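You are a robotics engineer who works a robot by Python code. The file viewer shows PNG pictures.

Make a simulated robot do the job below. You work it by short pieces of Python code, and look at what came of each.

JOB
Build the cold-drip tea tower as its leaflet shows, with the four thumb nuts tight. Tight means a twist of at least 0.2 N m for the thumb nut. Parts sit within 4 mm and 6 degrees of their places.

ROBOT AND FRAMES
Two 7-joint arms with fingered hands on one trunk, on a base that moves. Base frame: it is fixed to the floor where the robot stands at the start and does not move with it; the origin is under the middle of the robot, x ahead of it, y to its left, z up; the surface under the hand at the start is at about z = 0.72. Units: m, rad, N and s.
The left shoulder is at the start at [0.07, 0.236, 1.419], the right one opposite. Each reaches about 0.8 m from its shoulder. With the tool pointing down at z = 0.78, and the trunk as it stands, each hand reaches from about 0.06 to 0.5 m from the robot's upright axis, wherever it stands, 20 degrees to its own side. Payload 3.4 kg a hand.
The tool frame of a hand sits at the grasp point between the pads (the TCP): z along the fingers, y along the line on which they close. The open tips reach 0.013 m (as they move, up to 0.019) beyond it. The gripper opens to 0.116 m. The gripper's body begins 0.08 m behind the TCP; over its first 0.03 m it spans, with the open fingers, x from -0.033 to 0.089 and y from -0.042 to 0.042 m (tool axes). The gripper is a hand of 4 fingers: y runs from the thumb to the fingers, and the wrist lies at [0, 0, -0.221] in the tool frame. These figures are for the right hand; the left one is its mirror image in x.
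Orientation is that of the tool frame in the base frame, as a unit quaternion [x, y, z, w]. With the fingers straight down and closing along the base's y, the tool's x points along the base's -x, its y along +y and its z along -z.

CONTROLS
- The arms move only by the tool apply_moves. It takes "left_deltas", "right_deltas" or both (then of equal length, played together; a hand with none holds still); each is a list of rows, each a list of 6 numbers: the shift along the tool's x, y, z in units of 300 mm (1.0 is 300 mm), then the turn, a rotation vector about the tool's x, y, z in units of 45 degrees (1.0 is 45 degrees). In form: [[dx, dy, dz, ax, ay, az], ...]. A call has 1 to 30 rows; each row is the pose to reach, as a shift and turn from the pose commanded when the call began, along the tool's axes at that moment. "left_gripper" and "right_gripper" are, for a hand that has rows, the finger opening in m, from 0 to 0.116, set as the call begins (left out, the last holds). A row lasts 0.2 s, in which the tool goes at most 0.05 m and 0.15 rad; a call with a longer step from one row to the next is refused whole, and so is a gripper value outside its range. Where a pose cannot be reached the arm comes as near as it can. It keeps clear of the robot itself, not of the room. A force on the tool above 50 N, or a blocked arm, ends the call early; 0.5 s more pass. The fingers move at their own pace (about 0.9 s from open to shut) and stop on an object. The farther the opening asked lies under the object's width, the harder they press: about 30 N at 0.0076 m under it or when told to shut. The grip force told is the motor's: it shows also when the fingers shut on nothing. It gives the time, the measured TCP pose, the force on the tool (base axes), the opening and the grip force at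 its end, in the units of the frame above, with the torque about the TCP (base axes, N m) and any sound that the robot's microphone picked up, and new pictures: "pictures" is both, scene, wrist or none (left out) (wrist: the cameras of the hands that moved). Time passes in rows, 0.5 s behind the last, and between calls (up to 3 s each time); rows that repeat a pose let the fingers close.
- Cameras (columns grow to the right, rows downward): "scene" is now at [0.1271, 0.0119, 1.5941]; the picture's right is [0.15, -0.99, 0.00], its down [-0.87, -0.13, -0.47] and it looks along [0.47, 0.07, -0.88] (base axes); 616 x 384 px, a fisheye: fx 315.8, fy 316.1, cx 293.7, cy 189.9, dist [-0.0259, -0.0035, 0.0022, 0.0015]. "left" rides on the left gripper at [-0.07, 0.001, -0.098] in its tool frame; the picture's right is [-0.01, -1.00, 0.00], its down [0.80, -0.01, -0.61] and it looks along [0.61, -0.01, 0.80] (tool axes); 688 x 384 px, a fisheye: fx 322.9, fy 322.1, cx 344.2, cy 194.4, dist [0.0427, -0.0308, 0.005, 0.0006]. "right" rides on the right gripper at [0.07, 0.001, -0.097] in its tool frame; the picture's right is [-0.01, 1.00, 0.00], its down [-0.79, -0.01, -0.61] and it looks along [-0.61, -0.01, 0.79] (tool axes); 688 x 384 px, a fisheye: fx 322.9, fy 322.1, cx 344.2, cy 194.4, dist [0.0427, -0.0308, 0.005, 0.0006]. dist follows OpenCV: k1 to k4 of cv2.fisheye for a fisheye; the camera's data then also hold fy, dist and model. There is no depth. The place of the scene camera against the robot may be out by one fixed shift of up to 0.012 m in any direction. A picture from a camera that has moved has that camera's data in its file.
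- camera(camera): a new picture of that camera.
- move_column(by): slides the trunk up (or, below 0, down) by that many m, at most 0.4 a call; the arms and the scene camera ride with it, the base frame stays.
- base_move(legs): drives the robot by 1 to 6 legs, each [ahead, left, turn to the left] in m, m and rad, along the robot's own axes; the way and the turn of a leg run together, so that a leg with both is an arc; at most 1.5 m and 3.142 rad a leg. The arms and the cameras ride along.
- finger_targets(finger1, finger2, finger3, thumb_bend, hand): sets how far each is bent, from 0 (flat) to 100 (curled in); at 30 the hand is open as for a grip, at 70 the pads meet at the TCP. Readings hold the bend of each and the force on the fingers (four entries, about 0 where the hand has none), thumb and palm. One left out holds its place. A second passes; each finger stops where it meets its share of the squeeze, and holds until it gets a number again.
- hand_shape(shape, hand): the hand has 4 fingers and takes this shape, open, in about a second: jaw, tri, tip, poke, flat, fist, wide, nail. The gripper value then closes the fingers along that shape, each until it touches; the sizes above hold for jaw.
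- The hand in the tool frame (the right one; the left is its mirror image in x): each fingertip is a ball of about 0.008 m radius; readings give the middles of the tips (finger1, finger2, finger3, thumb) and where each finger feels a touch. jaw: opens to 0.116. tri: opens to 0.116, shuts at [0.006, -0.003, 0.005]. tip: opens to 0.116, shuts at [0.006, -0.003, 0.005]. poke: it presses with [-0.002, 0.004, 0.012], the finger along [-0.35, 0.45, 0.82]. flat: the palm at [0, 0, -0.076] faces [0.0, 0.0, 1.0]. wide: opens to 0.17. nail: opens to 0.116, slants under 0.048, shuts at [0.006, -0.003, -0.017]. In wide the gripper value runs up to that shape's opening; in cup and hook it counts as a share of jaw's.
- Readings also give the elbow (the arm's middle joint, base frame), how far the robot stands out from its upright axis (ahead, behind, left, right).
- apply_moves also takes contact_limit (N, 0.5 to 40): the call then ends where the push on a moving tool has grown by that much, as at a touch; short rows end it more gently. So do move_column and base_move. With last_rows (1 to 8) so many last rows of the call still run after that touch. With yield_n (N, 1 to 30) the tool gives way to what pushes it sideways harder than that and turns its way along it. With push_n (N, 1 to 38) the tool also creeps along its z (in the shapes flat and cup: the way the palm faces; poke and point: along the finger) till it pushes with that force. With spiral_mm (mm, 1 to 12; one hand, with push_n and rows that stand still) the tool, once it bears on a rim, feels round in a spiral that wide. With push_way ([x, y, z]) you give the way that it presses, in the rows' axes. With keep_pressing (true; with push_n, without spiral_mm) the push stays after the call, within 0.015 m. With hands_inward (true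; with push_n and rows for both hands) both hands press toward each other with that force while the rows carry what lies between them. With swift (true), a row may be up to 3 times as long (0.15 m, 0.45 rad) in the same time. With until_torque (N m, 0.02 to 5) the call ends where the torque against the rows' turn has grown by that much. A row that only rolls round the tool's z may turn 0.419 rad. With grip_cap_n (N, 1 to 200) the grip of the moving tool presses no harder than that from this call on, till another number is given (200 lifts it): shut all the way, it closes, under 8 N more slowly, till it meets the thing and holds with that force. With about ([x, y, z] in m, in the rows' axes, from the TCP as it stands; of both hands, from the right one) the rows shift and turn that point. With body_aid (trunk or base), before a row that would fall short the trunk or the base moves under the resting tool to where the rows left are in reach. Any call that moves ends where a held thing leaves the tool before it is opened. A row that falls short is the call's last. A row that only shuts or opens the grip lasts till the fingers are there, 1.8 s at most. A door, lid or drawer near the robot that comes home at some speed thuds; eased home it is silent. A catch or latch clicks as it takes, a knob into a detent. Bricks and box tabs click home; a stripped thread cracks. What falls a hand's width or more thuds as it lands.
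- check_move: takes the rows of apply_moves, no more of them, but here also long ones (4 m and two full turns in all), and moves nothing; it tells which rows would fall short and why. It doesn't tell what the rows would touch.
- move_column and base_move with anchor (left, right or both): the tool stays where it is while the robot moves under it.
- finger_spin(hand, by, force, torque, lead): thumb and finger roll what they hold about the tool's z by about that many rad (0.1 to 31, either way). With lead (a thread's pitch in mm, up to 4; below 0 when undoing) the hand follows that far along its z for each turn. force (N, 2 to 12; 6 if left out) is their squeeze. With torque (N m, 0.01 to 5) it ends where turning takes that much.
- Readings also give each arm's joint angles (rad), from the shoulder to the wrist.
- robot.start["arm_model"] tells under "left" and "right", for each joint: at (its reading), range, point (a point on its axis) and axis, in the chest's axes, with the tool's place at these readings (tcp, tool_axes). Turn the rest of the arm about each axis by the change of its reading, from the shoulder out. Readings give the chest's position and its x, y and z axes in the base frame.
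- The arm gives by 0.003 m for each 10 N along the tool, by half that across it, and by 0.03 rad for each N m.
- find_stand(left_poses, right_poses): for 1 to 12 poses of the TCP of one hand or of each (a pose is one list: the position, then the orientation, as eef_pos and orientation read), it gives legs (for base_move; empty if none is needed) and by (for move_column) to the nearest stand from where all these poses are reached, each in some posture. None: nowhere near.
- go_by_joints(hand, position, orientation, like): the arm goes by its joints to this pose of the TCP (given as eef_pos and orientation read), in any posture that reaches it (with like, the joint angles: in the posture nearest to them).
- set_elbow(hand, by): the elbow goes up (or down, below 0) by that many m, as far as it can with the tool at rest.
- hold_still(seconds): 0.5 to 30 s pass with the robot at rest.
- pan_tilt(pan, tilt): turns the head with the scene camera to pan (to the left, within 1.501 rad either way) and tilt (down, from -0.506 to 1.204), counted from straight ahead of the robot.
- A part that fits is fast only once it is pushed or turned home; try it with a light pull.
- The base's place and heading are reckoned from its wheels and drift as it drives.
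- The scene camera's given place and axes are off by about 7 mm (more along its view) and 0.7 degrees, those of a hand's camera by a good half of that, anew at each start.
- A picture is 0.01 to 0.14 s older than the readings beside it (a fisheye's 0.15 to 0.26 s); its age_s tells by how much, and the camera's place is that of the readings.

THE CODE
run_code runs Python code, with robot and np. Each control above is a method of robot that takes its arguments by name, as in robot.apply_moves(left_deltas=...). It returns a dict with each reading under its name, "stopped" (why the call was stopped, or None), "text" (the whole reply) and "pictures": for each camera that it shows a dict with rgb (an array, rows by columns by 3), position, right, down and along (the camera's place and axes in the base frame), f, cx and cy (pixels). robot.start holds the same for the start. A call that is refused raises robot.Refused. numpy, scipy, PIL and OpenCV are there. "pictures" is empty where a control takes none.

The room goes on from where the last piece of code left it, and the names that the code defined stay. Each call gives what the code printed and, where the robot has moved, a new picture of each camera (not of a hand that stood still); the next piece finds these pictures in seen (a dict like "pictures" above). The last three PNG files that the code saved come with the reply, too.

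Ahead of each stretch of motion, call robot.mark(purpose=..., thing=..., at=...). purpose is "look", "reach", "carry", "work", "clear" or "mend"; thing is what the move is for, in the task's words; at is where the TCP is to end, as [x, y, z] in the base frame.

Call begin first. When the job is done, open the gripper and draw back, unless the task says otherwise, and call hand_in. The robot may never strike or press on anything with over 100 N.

Request:
begin()

```text
The code runs in /workdir/runs/start0.
clock: 0.0
left_eef_pos: [0.4689, 0.4647, 1.049]
left_orientation: [0.0, 1.0, 0.0, -0.001]
left_wrist_force: [-0.6, -0.4, 0.2]
left_ft_torque: [-0.02, -0.02, 0.06]
left_finger_gap: 0.1161
left_grip_force: 0.1
left_shape: jaw
left_bend: [30.0, 30.0, 30.0, 30.0]
left_finger forces: [0.1, 0.0, 0.0, 0.1, 0.0, 0.0]
left_fingertips: [[-0.0189, 0.0659, 0.0049], [0.0191, 0.0656, 0.0046], [0.0192, -0.0662, 0.0051], [-0.0186, -0.0665, 0.0057]]
left_joint angles: [0.511, 1.066, -0.56, 1.395, -2.0, 1.503, -1.471]
left_elbow: [0.1617, 0.4702, 1.3032]
right_eef_pos: [0.4302, -0.3321, 1.0294]
right_orientation: [0.001, 1.0, 0.0, -0.001]
right_wrist_force: [0.4, 0.6, -1.1]
right_ft_torque: [0.02, -0.06, 0.0]
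right_finger_gap: 0.1161
right_grip_force: 0.0
right_shape: jaw
right_bend: [30.0, 30.0, 30.0, 30.0]
right_finger forces: [0.1, 0.0, 0.0, 0.0, 0.0, 0.0]
right_fingertips: [[0.0187, 0.0663, 0.0043], [-0.0191, 0.0659, 0.0045], [-0.0188, -0.0654, 0.005], [0.0188, -0.0665, 0.0053]]
right_joint angles: [0.218, 0.799, -0.325, 1.784, 0.831, -1.696, -1.189]
right_elbow: [0.1374, -0.4273, 1.2324]
trunk travel left (down, up): [-0.926, 0.014]
robot x, y, heading: [0.0025, -0.0014, -0.002]
stands out: [0.564, 0.263, 0.541, 0.501]
chest position: [0.0037, 0.0008, 1.4188]
chest axes: [[1.0, 0.0, -0.0022], [0.0, 1.0, -0.0004], [0.0022, 0.0004, 1.0]]
head pan, tilt: [0.152, 1.075]
at 0 s; pictures: scene, right, left
```

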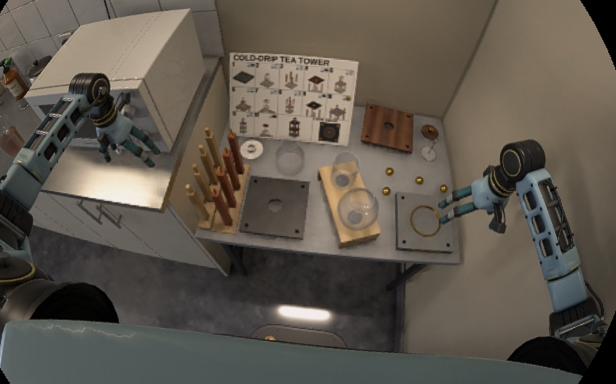

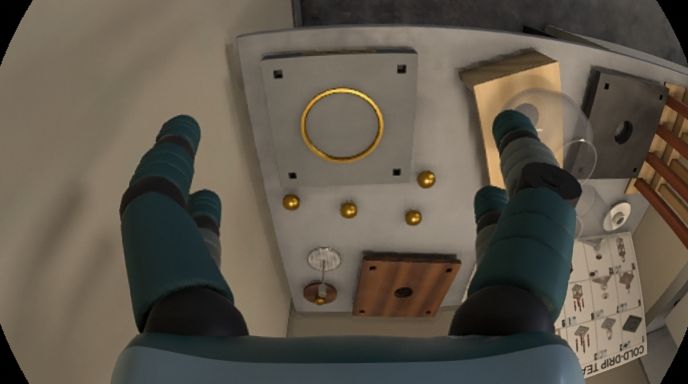

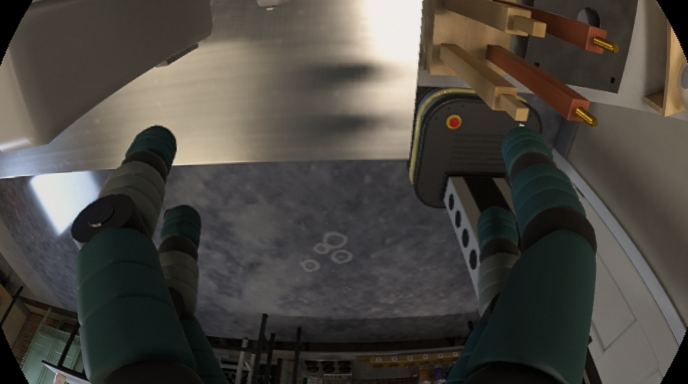

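```python
import numpy as np, cv2, os
from PIL import Image
print(robot.start.keys())
P=robot.start['pictures']
for k,v in P.items():
    print(k,{a:(b if a!='rgb' else b.shape) for a,b in v.items()})
def save(im,name,box=None,s=1):
    im=np.asarray(im)
    if box: im=im[box[1]:box[3],box[0]:box[2]]
    if s!=1: im=cv2.resize(im,None,fx=s,fy=s,interpolation=cv2.INTER_CUBIC)
    Image.fromarray(im).save(name)
save(P['scene']['rgb'],'a.png',(220,40,370,155),8)
save(P['scene']['rgb'],'b.png',(170,90,480,280),5)
print(robot.start['arm_model'])
print(os.getcwd())
```

```text
dict_keys(['stopped', 'text', 'clock', 'left_eef_pos', 'left_orientation', 'left_wrist_force', 'left_ft_torque', 'left_finger_gap', 'left_grip_force', 'left_shape', 'left_bend', 'left_finger forces', 'left_fingertips', 'left_joint angles', 'left_elbow', 'right_eef_pos', 'right_orientation', 'right_wrist_force', 'right_ft_torque', 'right_finger_gap', 'right_grip_force', 'right_shape', 'right_bend', 'right_finger forces', 'right_fingertips', 'right_joint angles', 'right_elbow', 'trunk travel left (down, up)', 'robot x, y, heading', 'stands out', 'chest position', 'chest axes', 'head pan, tilt', 'pictures', 'arm_model'])
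scene {'position': array([0.1271, 0.0119, 1.5941]), 'right': array([ 1.521e-01, -9.884e-01,  1.000e-04]), 'down': array([-0.8703, -0.134 , -0.4739]), 'along': array([ 0.4684,  0.072 , -0.8806]), 'f': 315.8, 'cx': 293.7, 'cy': 189.9, 'fy': 316.1, 'dist': array([-0.0259, -0.0035,  0.0022,  0.0015]), 'model': 'fisheye', 'age_s': 0.193, 'rgb': (384, 616, 3)}
right {'position': array([ 0.3601, -0.3313,  1.1252]), 'right': array([1.12e-02, 1.00e+00, 2.00e-04]), 'down': array([ 0.7963, -0.009 ,  0.6049]), 'along': array([ 0.6049, -0.0065, -0.7963]), 'f': 322.9, 'cx': 344.2, 'cy': 194.4, 'fy': 322.1, 'dist': array([ 0.0427, -0.0308,  0.005 ,  0.0006]), 'model': 'fisheye', 'age_s': 0.201, 'rgb': (384, 688, 3)}
left {'position': array([0.5377, 0.4649, 1.148 ]), 'right': array([ 9.5e-03, -1.0e+00,  5.0e-04]), 'down': array([-0.7947, -0.0072,  0.607 ]), 'along': array([-0.607 , -0.0061, -0.7947]), 'f': 322.9, 'cx': 344.2, 'cy': 194.4, 'fy': 322.1, 'dist': array([ 0.0427, -0.0308,  0.005 ,  0.0006]), 'model': 'fisheye', 'age_s': 0.189, 'rgb': (384, 688, 3)}
{'left': {'at': [0.51121, 1.06692, -0.56112, 1.39452, -2.00102, 1.50325, -1.47096], 'range': [[-1.15192, 2.96706], [-0.40143, 2.56563], [-2.56563, 2.56563], [0.03491, 2.51327], [-2.86234, 2.86234], [-2.00713, 2.00713], [-3.00197, 3.00197]], 'point': [[0.0669, 0.1686, 0.0003], [0.0669, 0.2355, 0.0003], [0.0863, 0.3074, -0.0341], [0.1594, 0.4677, -0.1143], [0.2577, 0.4841, -0.1325], [0.4626, 0.4636, -0.1457], [0.4628, 0.4636, -0.2007]], 'axis': [[0.0, -1.0, -0.0004], [0.8711, -0.0002, 0.4911], [-0.2371, -0.8759, 0.4202], [-0.0994, -0.4084, -0.9074], [-0.993, 0.0993, 0.0641], [0.0995, 0.995, 0.0008], [-0.0035, -0.0005, 1.0]], 'slides': [False, False, False, False, False, False, False], 'tcp': [0.4634, 0.4637, -0.3671], 'tool_axes': [[-1.0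, -0.0002, -0.0035], [-0.0002, 1.0, 0.0005], [0.0035, 0.0005, -1.0]]}, 'right': {'at': [0.21852, 0.79936, -0.32533, 1.78425, 0.8306, -1.69698, -1.18822], 'range': [[-1.15192, 2.96706], [-0.40143, 2.56563], [-2.56563, 2.56563], [0.03491, 2.51327], [-2.86234, 2.86234], [-2.00713, 2.00713], [-3.00197, 3.00197]], 'point': [[0.0669, -0.1697, 0.0002], [0.0669, -0.2366, 0.0001], [0.0794, -0.2954, -0.0557], [0.1366, -0.4263, -0.1864], [0.2361, -0.4091, -0.1931], [0.4261, -0.3328, -0.1666], [0.4262, -0.3328, -0.2216]], 'axis': [[0.0, -1.0, -0.0004], [-0.9757, 0.0001, -0.219], [0.1527, -0.7166, -0.6805], [0.163, -0.6609, 0.7326], [0.9203, 0.3695, 0.1286], [0.3726, -0.928, 0.0006], [0.0027, 0.0005, -1.0]], 'slides': [False, False, False, False, False, False, False], 'tcp': [0.4267, -0.3327, -0.388], 'tool_axes': [[-1.0, 0.0008, -0.0027], [0.0008, 1.0, 0.0005], [0.0027, 0.0005, -1.0]]}}
/workdir/runs/start0
at 0 s; pictures: a.png, b.png
```

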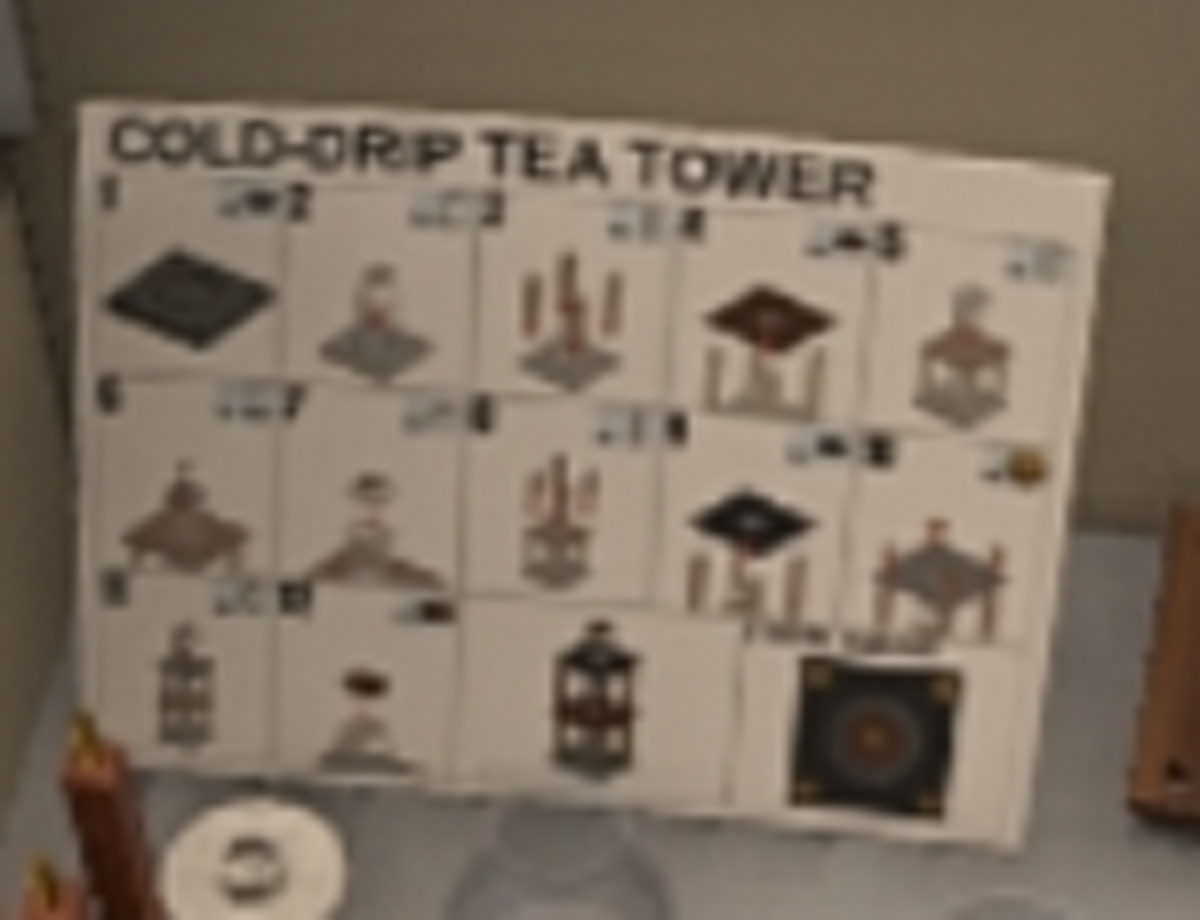

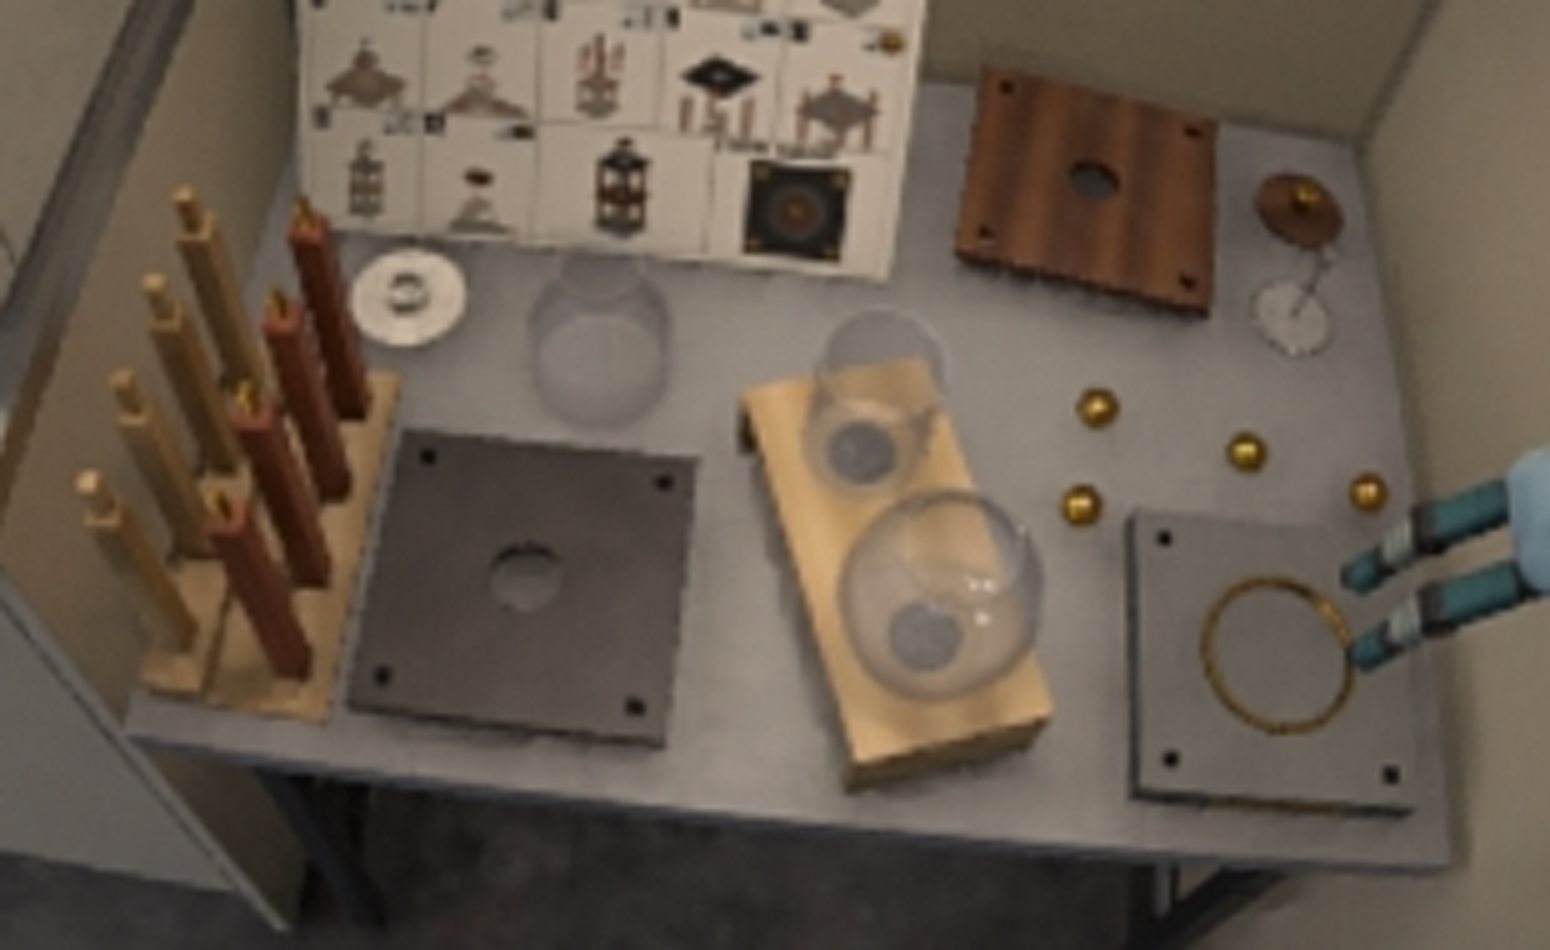

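```python
from scipy.spatial.transform import Rotation as Rot
np.set_printoptions(precision=4,suppress=True,linewidth=150)
def KD(c):
    return np.array([[c['f'],0,c['cx']],[0,c['fy'],c['cy']],[0,0,1.]]),np.array(c['dist'],float)
def Rc(c):
    R=np.array([c['right'],c['down'],c['along']]).T
    U,S,Vt=np.linalg.svd(R); return U@Vt
def ray(c,uv):
    uv=np.atleast_2d(np.array(uv,float))
    x=(uv[:,0]-c['cx'])/c['f']; y=(uv[:,1]-c['cy'])/c['fy']
    td=np.hypot(x,y); k=c['dist']; t=td.copy()
    for i in range(20):
        f=t*(1+k[0]*t**2+k[1]*t**4+k[2]*t**6+k[3]*t**8)-td
        df=1+3*k[0]*t**2+5*k[1]*t**4+7*k[2]*t**6+9*k[3]*t**8
        t=t-f/df
    s=np.sin(t)/np.maximum(td,1e-9)
    d=np.stack([x*s,y*s,np.cos(t)],1)
    return d@Rc(c).T
def proj(c,X):
    X=np.atleast_2d(np.array(X,float))
    p=(X-c['position'])@Rc(c)
    r=np.hypot(p[:,0],p[:,1]); t=np.arctan2(r,p[:,2]); k=c['dist']
    td=t*(1+k[0]*t**2+k[1]*t**4+k[2]*t**6+k[3]*t**8)
    s=td/np.maximum(r,1e-12)
    return np.stack([c['cx']+c['f']*p[:,0]*s,c['cy']+c['fy']*p[:,1]*s],1)
def onz(c,uv,z):
    d=ray(c,uv); t=(z-c['position'][2])/d[:,2]
    return c['position']+d*t[:,None]
def tri(obs):
    A=np.zeros((3,3));b=np.zeros(3);L=[]
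    for c,uv in obs:
        d=ray(c,uv)[0]; M=np.eye(3)-np.outer(d,d); A+=M;b+=M@c['position'];L.append((M,c['position']))
    X=np.linalg.solve(A,b)
    return X,[round(float(np.linalg.norm(M@(X-p))),4) for M,p in L]
def ortho(c,z,x0,x1,y0,y1,res=0.001,grid=0.05):
    # top view: up = +x, left = +y
    xs=np.arange(x1,x0,-res); ys=np.arange(y1,y0,-res)
    X,Y=np.meshgrid(xs,ys,indexing='ij')
    uv=proj(c,np.stack([X.ravel(),Y.ravel(),np.full(X.size,z)],1)).reshape(X.shape+(2,)).astype(np.float32)
    im=cv2.remap(np.ascontiguousarray(c['rgb']),uv[...,0],uv[...,1],cv2.INTER_CUBIC)
    if grid:
        ov=im.copy()
        for x in np.arange(np.ceil(x0/grid)*grid,x1,grid):
            r=int(round((x1-x)/res)); cv2.line(ov,(0,r),(im.shape[1],r),(0,255,255),1)
        for y in np.arange(np.ceil(y0/grid)*grid,y1,grid):
            r=int(round((y1-y)/res)); cv2.line(ov,(r,0),(r,im.shape[0]),(0,255,255),1)
        im=cv2.addWeighted(ov,0.25,im,0.75,0)
        for x in np.arange(np.ceil(x0/grid)*grid,x1,grid):
            r=int(round((x1-x)/res)); cv2.putText(im,'%.3f'%x,(2,r-2),0,0.4,(255,255,0),1)
        for y in np.arange(np.ceil(y0/grid)*grid,y1,grid):
            r=int(round((y1-y)/res)); cv2.putText(im,'%.3f'%y,(r+2,12),0,0.4,(255,255,0),1)
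    return im
def avgpic(cam,n=6):
    ps=[robot.camera(camera=cam)['pictures'][cam] for i in range(n)]
    c=dict(ps[-1]); c['rgb']=np.mean([p['rgb'].astype(float) for p in ps],0).round().astype(np.uint8)
    return c
S0=avgpic('scene'); R0=avgpic('right'); L0=avgpic('left')
save(ortho(S0,0.72,0.25,0.9,-0.5,0.5,0.0007),'a.png')
save(ortho(R0,0.72,0.25,0.9,-0.5,0.5,0.0007),'b.png')
save(R0['rgb'],'c.png',(230,20,688,384),3)
```

```text
at 0 s; pictures: a.png, b.png, c.png
```

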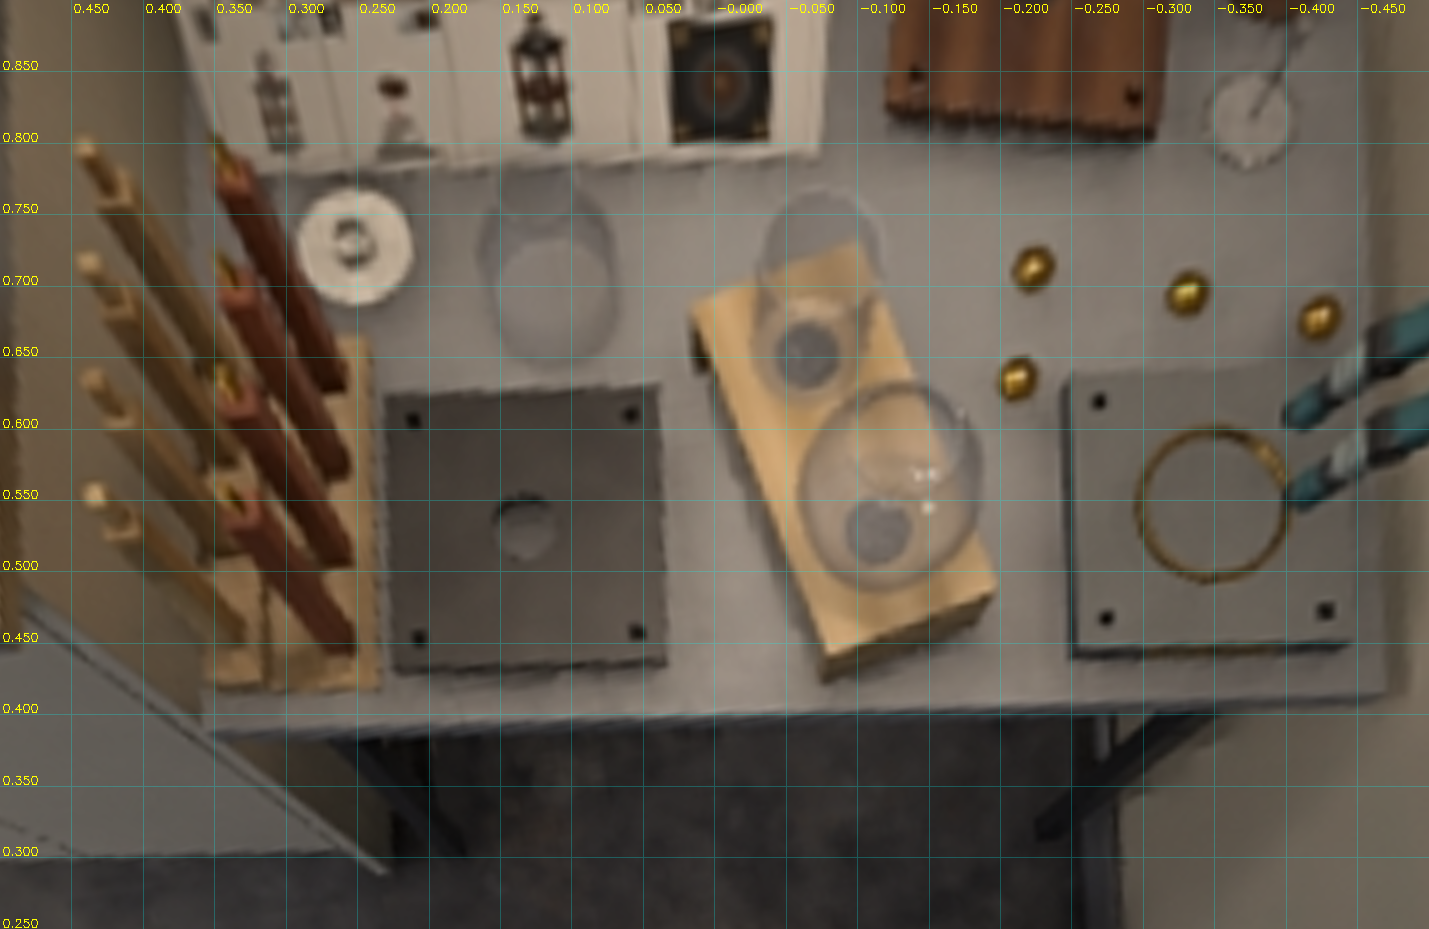

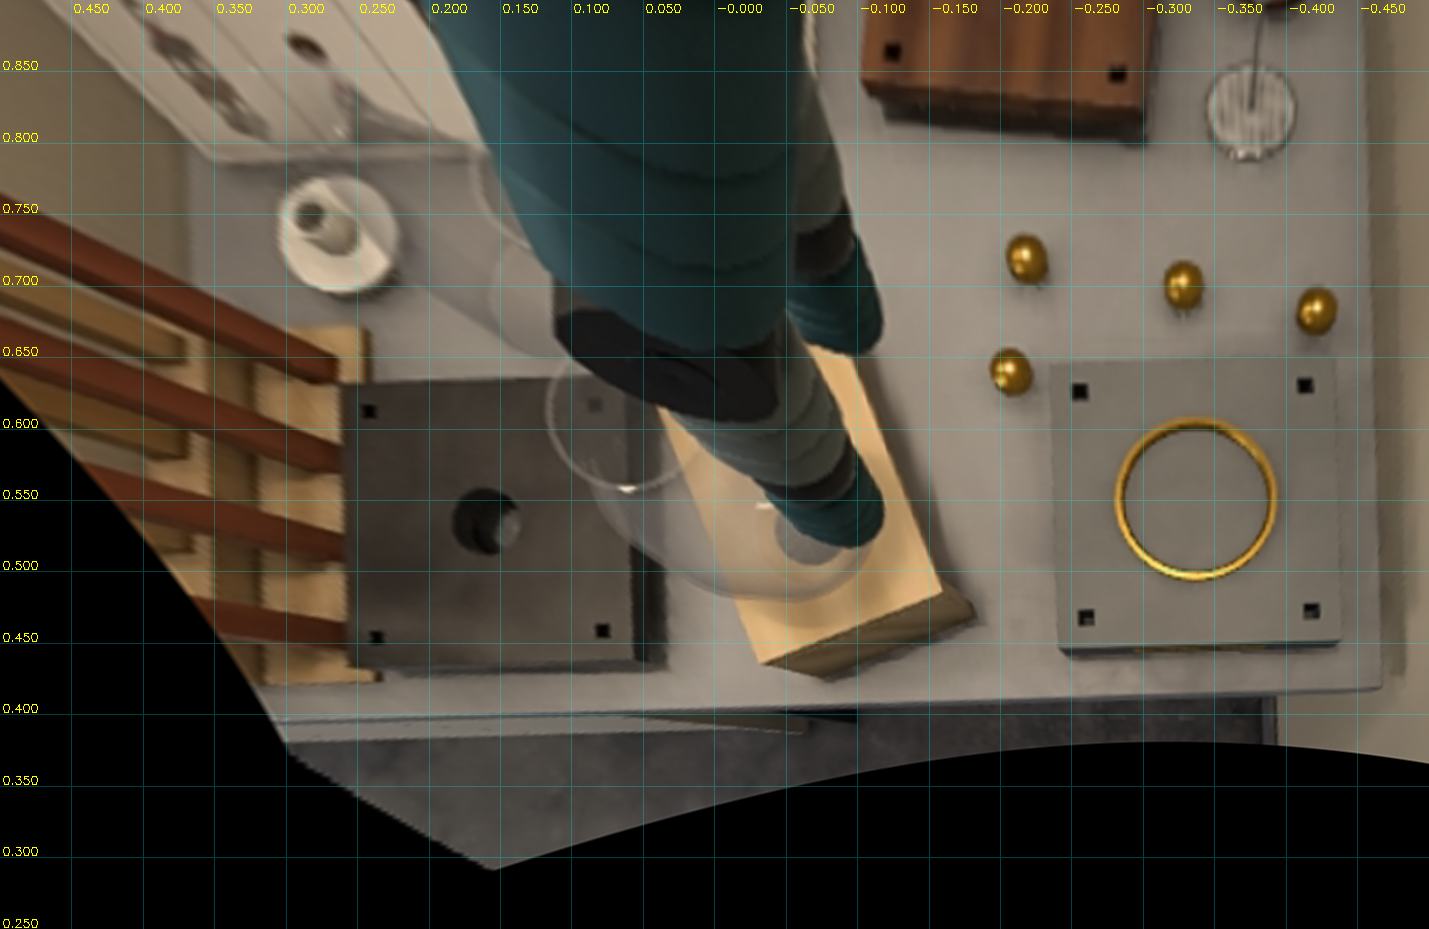

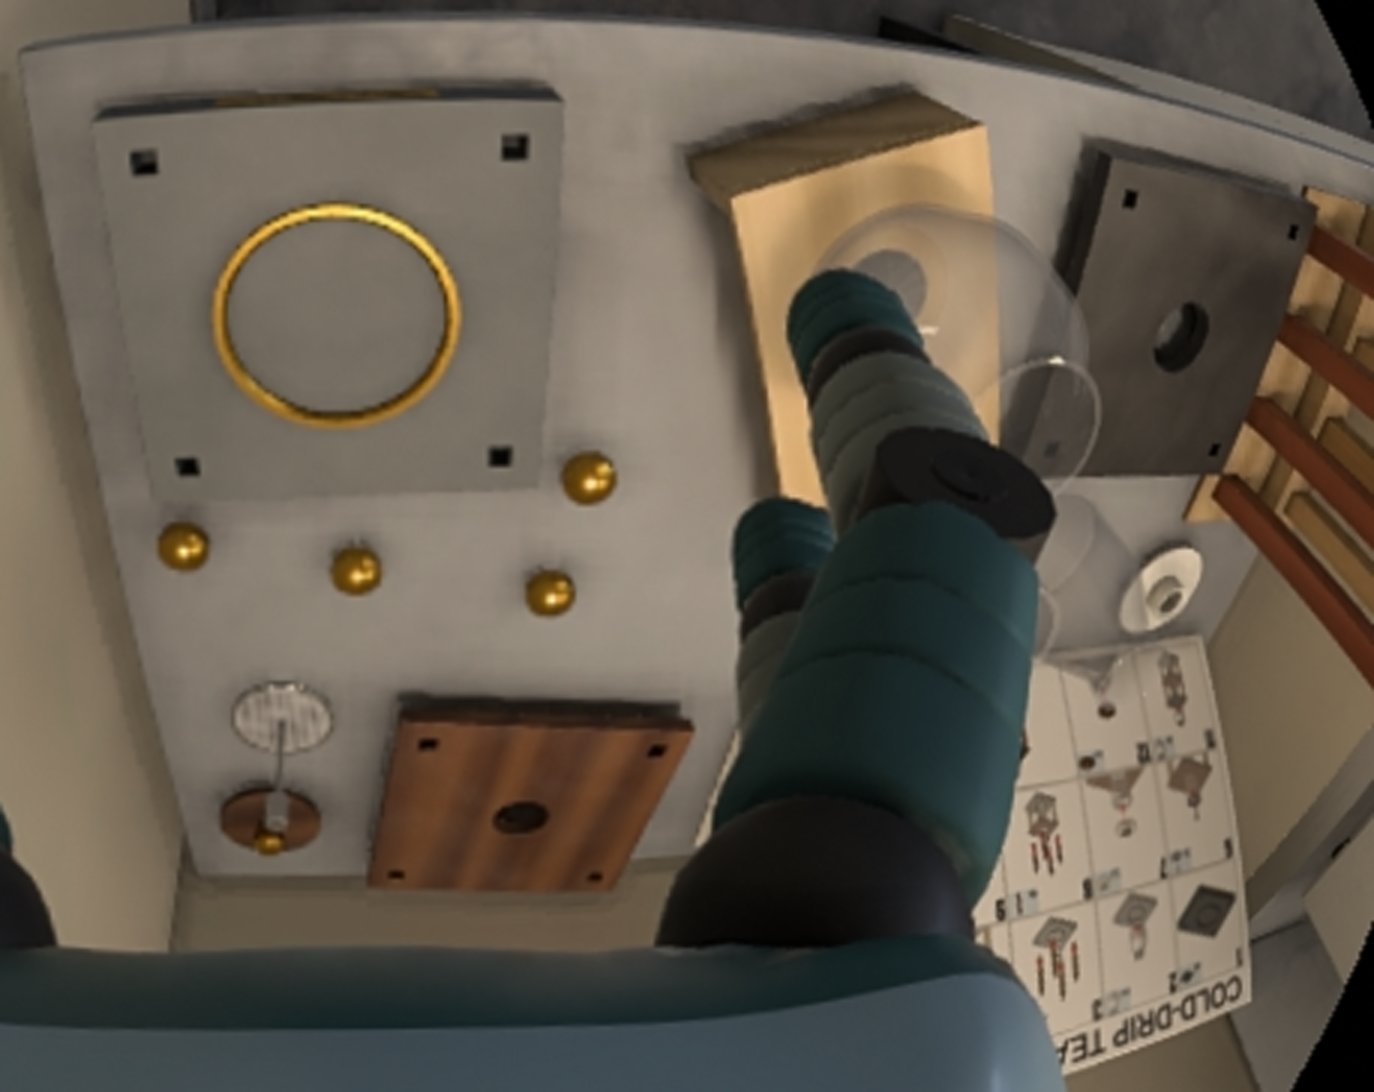

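```python
def gridsave(im,name,box,s,step=10):
    im=np.asarray(im)[box[1]:box[3],box[0]:box[2]]
    im=cv2.resize(im,None,fx=s,fy=s,interpolation=cv2.INTER_CUBIC).copy()
    for u in range(int(np.ceil(box[0]/step)*step),box[2],step):
        x=int((u-box[0]+0.5)*s); cv2.line(im,(x,0),(x,8),(0,255,255),1); cv2.putText(im,str(u),(x-10,20),0,0.35,(0,255,255),1)
    for v in range(int(np.ceil(box[1]/step)*step),box[3],step):
        y=int((v-box[1]+0.5)*s); cv2.line(im,(0,y),(8,y),(0,255,255),1); cv2.putText(im,str(v),(10,y+4),0,0.35,(0,255,255),1)
    Image.fromarray(im).save(name)
def gam(im,g=0.7): return (255*(np.asarray(im)/255.)**g).astype(np.uint8)
gridsave(gam(S0['rgb']),'a.png',(0,0,616,384),2.5,20)
gridsave(gam(L0['rgb']),'b.png',(390,0,688,260),4.5,20)
gridsave(gam(S0['rgb']),'c.png',(220,40,370,155),8,20)
def px(p,box,s): return (box[0]+p[0]/s-0.5, box[1]+p[1]/s-0.5)
print('leaflet TL',tri([(S0,px((80,103),(220,40),8)),(R0,px((1250,1000),(230,20),3))]))
print('leaflet BL',tri([(S0,px((303,228),(170,90),5)),(R0,px((1200,637),(230,20),3))]))
for n,a,b in [('base hole NL',(1170,760),(515,147)),('base hole NR',(1390,775),(144,161)),('base hole FL',(1163,538),(500,457)),
  ('wood NL',(985,232),(657,750)),('wood NR',(1187,282),(428,744)),('wood FL',(1007,88),(595,877)),('wood FR',(1193,131),(396,874)),
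  ('dark NL',(382,676),(1293,231)),('dark NR',(635,706),(1130,199)),('dark FL',(428,457),(1214,450)),('dark FR',(664,482),(1052,449)),
  ('nut1',(1081,505),(589,477)),('nut2',(1097,407),(550,592)),('nut3',(1246,452),(356,570)),('nut4',(1368,492),(184,546)),
  ('table NR',(1447,862),(20,50)),('table FR',(1357,143),(195,874)),('lid knob',(1305,196),(268,842)),('filter',(1293,318),(282,717)),('filter top',(1327,256),(277,800)),
  ('white',(406,288),(1166,597)),('bulb rim',(965,545),(1035,428))]:
    print(n,*tri([(S0,px(a,(170,90),5)),(R0,px(b,(230,20),3))]))
```

```text
leaflet TL (array([0.9257, 0.3447, 0.9798]), [0.0023, 0.0023])
leaflet BL (array([0.7776, 0.3392, 0.7256]), [0.0041, 0.0041])
base hole NL [ 0.459  -0.2651  0.7453] [0.0018, 0.0018]
base hole NR [ 0.4624 -0.4122  0.7487] [0.0013, 0.0013]
base hole FL [ 0.6069 -0.2604  0.7458] [0.0018, 0.0018]
wood NL [ 0.8299 -0.1373  0.7446] [0.0014, 0.0014]
wood NR [ 0.8123 -0.2848  0.7471] [0.0018, 0.0018]
wood FL [ 0.9715 -0.1527  0.7483] [0.0024, 0.0024]
wood FR [ 0.9609 -0.2998  0.7462] [0.0017, 0.0017]
dark NL [0.4461 0.2024 0.7432] [0.0016, 0.0016]
dark NR [0.4511 0.0535 0.7434] [0.0017, 0.0017]
dark FL [0.5945 0.2054 0.7445] [0.0021, 0.0021]
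dark FR [0.5984 0.0572 0.7452] [0.0017, 0.0017]
nut1 [ 0.6323 -0.2101  0.727 ] [0.001, 0.001]
nut2 [ 0.709  -0.221   0.7273] [0.0012, 0.0012]
nut3 [ 0.6912 -0.3281  0.7276] [0.0012, 0.0012]
nut4 [ 0.6719 -0.4182  0.7308] [0.0007, 0.0007]
table NR [ 0.4174 -0.4662  0.7222] [0.0008, 0.0008]
table FR [ 1.0081 -0.4542  0.7192] [0.0003, 0.0003]
lid knob [ 0.9132 -0.3872  0.7493] [0.0025, 0.0025]
filter [ 0.8132 -0.3743  0.7247] [0.0008, 0.0008]
filter top [ 0.8223 -0.3769  0.7854] [0.0023, 0.0023]
white [0.7268 0.251  0.734 ] [0.0016, 0.0016]
bulb rim [ 0.4997 -0.106   0.8945] [0.0014, 0.0014]
at 0 s; pictures: a.png, b.png, c.png
```

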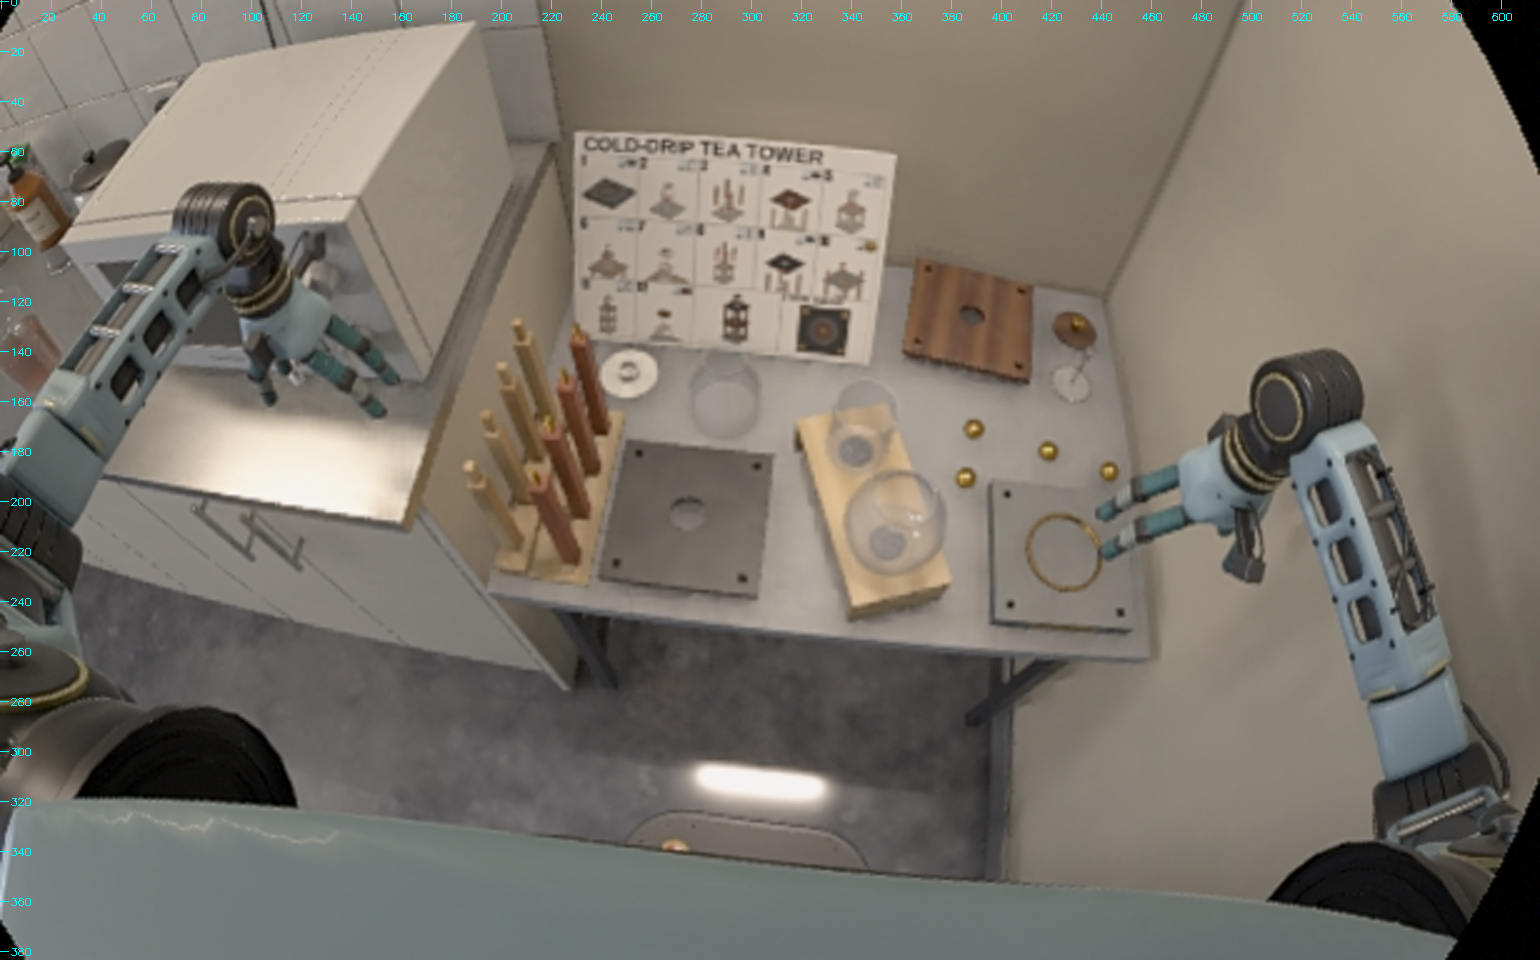

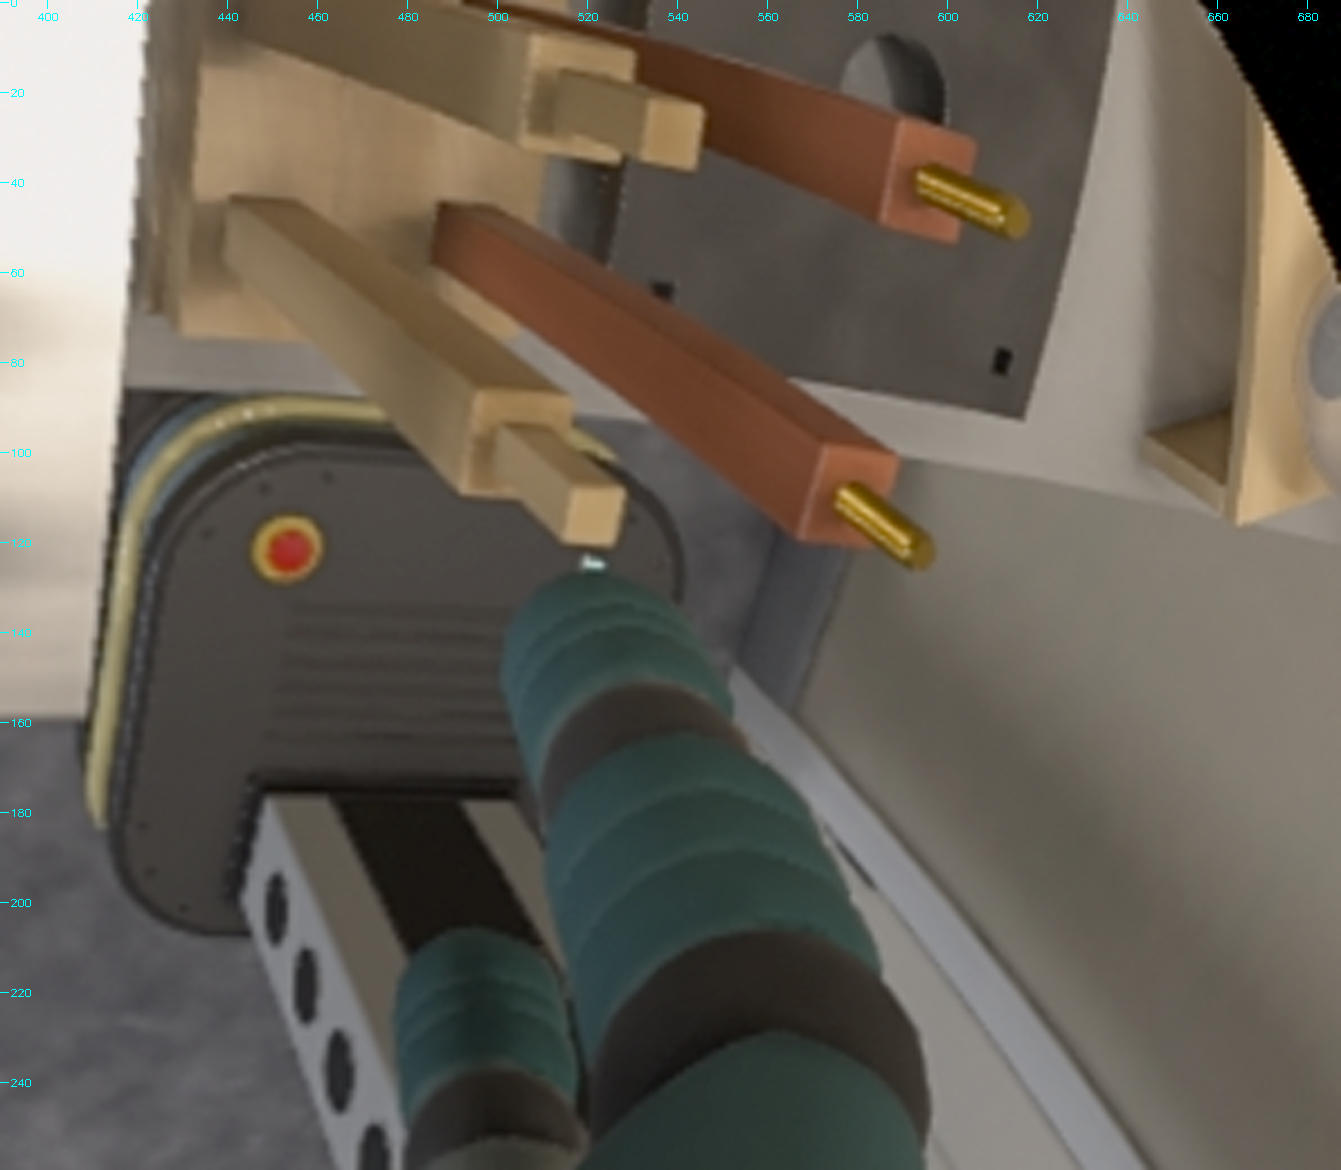

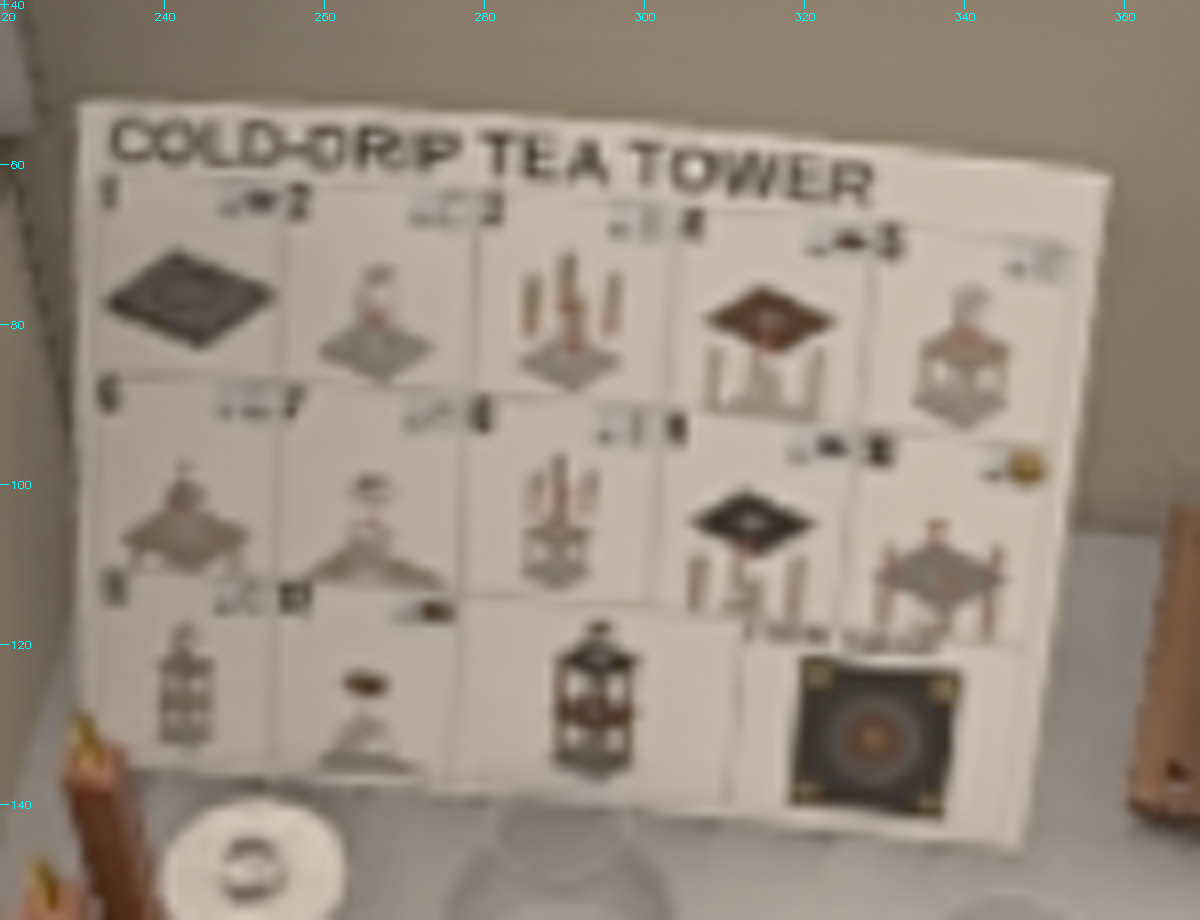

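```python
def sa(p): return px(p,(0,0),2.5)
print('right wall floor', onz(S0,[sa((1012,700)),sa((1008,870))],0.09), onz(S0,[sa((1000,700)),sa((992,870))],0.0))
# corner line
for p in [(1107,298),(1170,165),(1240,5)]:
    d=ray(S0,sa(p))[0]; print('corner az',d[1]/d[0])
for p in [(188,850),(177,930)]:
    d=ray(R0,px(p,(230,20),3))[0]; print('corner az R',d[1]/d[0])
print('counter corner floor',onz(S0,[sa((570,690))],0.0),onz(S0,[sa((570,690))],0.1))
for z in (0.88,0.9,0.92): print(z,onz(S0,[sa((405,520)),sa((548,145)),sa((105,478)),sa((428,380)),sa((512,185))],z)[:,:2].ravel(), onz(L0,[(412,158),(421,0)],z)[:,:2].ravel())
def lb(p): return px(p,(390,0),4.5)
def sb(p): return px(p,(170,90),5)
print('light1 top',tri([(S0,sb((90,481))),(L0,lb((595,517)))]))
print('light2 top',tri([(S0,sb((122,378))),(L0,lb((672,135)))]))
print('red1 top',tri([(S0,sb((217,496))),(L0,lb((920,552)))]))
print('red2 top',tri([(S0,sb((244,387))),(L0,lb((1015,220)))]))
print('red1 shoulder',tri([(S0,sb((227,513))),(L0,lb((848,494)))]))
print('light1 shoulder',tri([(S0,sb((103,510))),(L0,lb((515,443)))]))
print('dark NL',tri([(S0,sb((382,676))),(L0,lb((662,292)))]))
print('dark NR',tri([(S0,sb((635,706))),(L0,lb((1002,360)))]))
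print('robot base front', onz(S0,[sa((750,812))],0.25),onz(S0,[sa((750,812))],0.3))
print('microwave top front corner', [ (z,onz(S0,[sa((358,197))],z)[0]) for z in (1.1,1.15,1.2,1.25)])
print('table near edge',onz(S0,[sb((125,722)),sb((1447,862))],0.72))
```

```text
right wall floor [[ 0.5075 -0.4911  0.09  ]
 [ 0.1615 -0.5103  0.09  ]] [[ 0.528  -0.4937  0.    ]
 [ 0.1624 -0.5065  0.    ]]
corner az -0.5372482436149992
corner az -0.5302754273877986
corner az -0.5298519935155135
corner az R -0.20145245196507844
corner az R -0.20276674392326538
counter corner floor [[0.4239 0.4055 0.    ]] [[0.4053 0.3808 0.1   ]]
0.88 [0.4009 0.41   1.0175 0.4315 0.3737 0.9152 0.5785 0.447  0.9224 0.4556] [0.3784 0.3971 0.526  0.4044]
0.9 [0.3932 0.3988 0.9925 0.4198 0.3668 0.8899 0.5658 0.4348 0.9001 0.4432] [0.3903 0.4021 0.5268 0.4089]
0.92 [0.3855 0.3877 0.9676 0.408  0.3599 0.8646 0.5532 0.4226 0.8779 0.4308] [0.4022 0.4072 0.5277 0.4134]
light1 top (array([0.4517, 0.3282, 0.9338]), [0.0024, 0.0024])
light2 top (array([0.5167, 0.3306, 0.9322]), [0.005, 0.005])
red1 top (array([0.4534, 0.2569, 0.9392]), [0.0048, 0.0048])
red2 top (array([0.5179, 0.2602, 0.9403]), [0.0068, 0.0068])
red1 shoulder (array([0.4553, 0.2582, 0.916 ]), [0.0037, 0.0037])
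light1 shoulder (array([0.4523, 0.3303, 0.9023]), [0.0031, 0.0031])
dark NL (array([0.4512, 0.2001, 0.7389]), [0.0058, 0.0058])
dark NR (array([0.4548, 0.0504, 0.7448]), [0.0064, 0.0064])
robot base front [[0.2192 0.0015 0.25  ]] [[0.2157 0.0019 0.3   ]]
microwave top front corner [(1.1, array([0.6574, 0.4935, 1.1   ])), (1.15, array([0.6038, 0.4448, 1.15  ])), (1.2, array([0.5501, 0.3961, 1.2   ])), (1.25, array([0.4964, 0.3473, 1.25  ]))]
table near edge [[ 0.3958  0.3589  0.72  ]
 [ 0.4176 -0.468   0.72  ]]
at 0 s; pictures: none, as the robot has not moved
```

```python
for z in (0.1,0.15,0.2,0.25):
    print(z,onz(L0,[lb((90,800)),lb((115,540)),lb((170,440)),lb((280,400)),lb((610,455))],z)[:,:2].ravel())
for z in (0.25,0.3): print('col',onz(L0,[lb((265,797)),lb((520,800)),lb((243,900))],z)[:,:2].ravel(), 'top',onz(L0,[lb((110,820)),lb((300,440)),lb((682,570)),lb((200,932))],z)[:,:2].ravel())
print('estop',tri([(L0,lb((288,550))),(S0,sa((675,847)))]))
print('legs',onz(S0,[sa((612,688)),sa((972,722))],0.0))
AM=robot.start['arm_model']
def fk(hand,q,full=False):
    m=AM[hand]; R=np.eye(3); t=np.zeros(3); pts=[];axs=[]
    for i in range(7):
        p=R@np.array(m['point'][i])+t; a=R@np.array(m['axis'][i]); a/=np.linalg.norm(a)
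        pts.append(p);axs.append(a)
        Q=Rot.from_rotvec(a*(q[i]-m['at'][i])).as_matrix()
        R=Q@R; t=Q@(t-p)+p
    tcp=R@np.array(m['tcp'])+t; Rt=R@np.array(m['tool_axes']).T
    return (tcp,Rt,np.array(pts),np.array(axs)) if full else (tcp,Rt)
def q2R(q): return Rot.from_quat(q).as_matrix()
def R2q(R): return Rot.from_matrix(R).as_quat().tolist()
DOWN=np.diag([-1.,1,-1])
def Rz(d): return Rot.from_euler('z',d,degrees=True).as_matrix()
def Ry(d): return Rot.from_euler('y',d,degrees=True).as_matrix()
def Rx(d): return Rot.from_euler('x',d,degrees=True).as_matrix()
def pose(p,R): return list(map(float,p))+R2q(R)
ps=[pose(p,DOWN) for p in [(0.452,0.33,0.88),(0.635,0.335,0.88),(0.635,0.335,0.98),(0.46,-0.265,0.89),(0.46,-0.412,0.89),(0.61,-0.41,0.89),(0.69,0.125,0.82),(0.535,-0.338,0.84)]]
r=robot.find_stand(right_poses=ps); print(r['text'])
r=robot.check_move(right_deltas=[[-0.3,0.7,0,0,0,0],[-0.4,1.4,0,0,0,0]]); print(r['text']); print(r.keys())
```

```text
0.1 [-0.1745  0.1981  0.0759  0.2078  0.1626  0.1741  0.2013  0.0908  0.1828 -0.2107]
0.15 [-0.1406  0.2109  0.0979  0.2201  0.1805  0.188   0.2174  0.1086  0.1997 -0.1785]
0.2 [-0.1066  0.2236  0.1199  0.2323  0.1984  0.2019  0.2334  0.1265  0.2167 -0.1463]
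0.25 [-0.0726  0.2363  0.142   0.2446  0.2163  0.2157  0.2495  0.1443  0.2336 -0.114 ]
col [-0.0672  0.0978 -0.0645 -0.1248 -0.1683  0.0957] top [-0.0909  0.2182  0.2223  0.1257  0.1495 -0.2061 -0.202   0.1261]
col [-0.0335  0.1183 -0.031  -0.0919 -0.129   0.1163] top [-0.0559  0.232   0.2399  0.1446  0.1711 -0.1687 -0.1608  0.1449]
estop (array([0.1383, 0.1163, 0.2425]), [0.0013, 0.0013])
legs [[ 0.4449  0.3189  0.    ]
 [ 0.4747 -0.4339  0.    ]]
legs: [[0.225, 0.15, 0.0], [0.0, 0.0, 0.524]]
by: -0.2
right hand would fall short: row 2 (row 2: the arm is stretched; short by 0.044 m and 0.0 rad; the last pose is in reach with the trunk moved by -0.15 m; with body_aid the robot looks for a place from which the rows are in reach)
right fingertips at the last pose, as now bent (base frame): [[0.531, 0.154, 1.024], [0.569, 0.154, 1.024], [0.569, 0.022, 1.024], [0.531, 0.022, 1.024]]
dict_keys(['stopped', 'text', 'right hand would fall short', 'right fingertips at the last pose, as now bent (base frame)', 'pictures'])
at 0 s; pictures: scene
```

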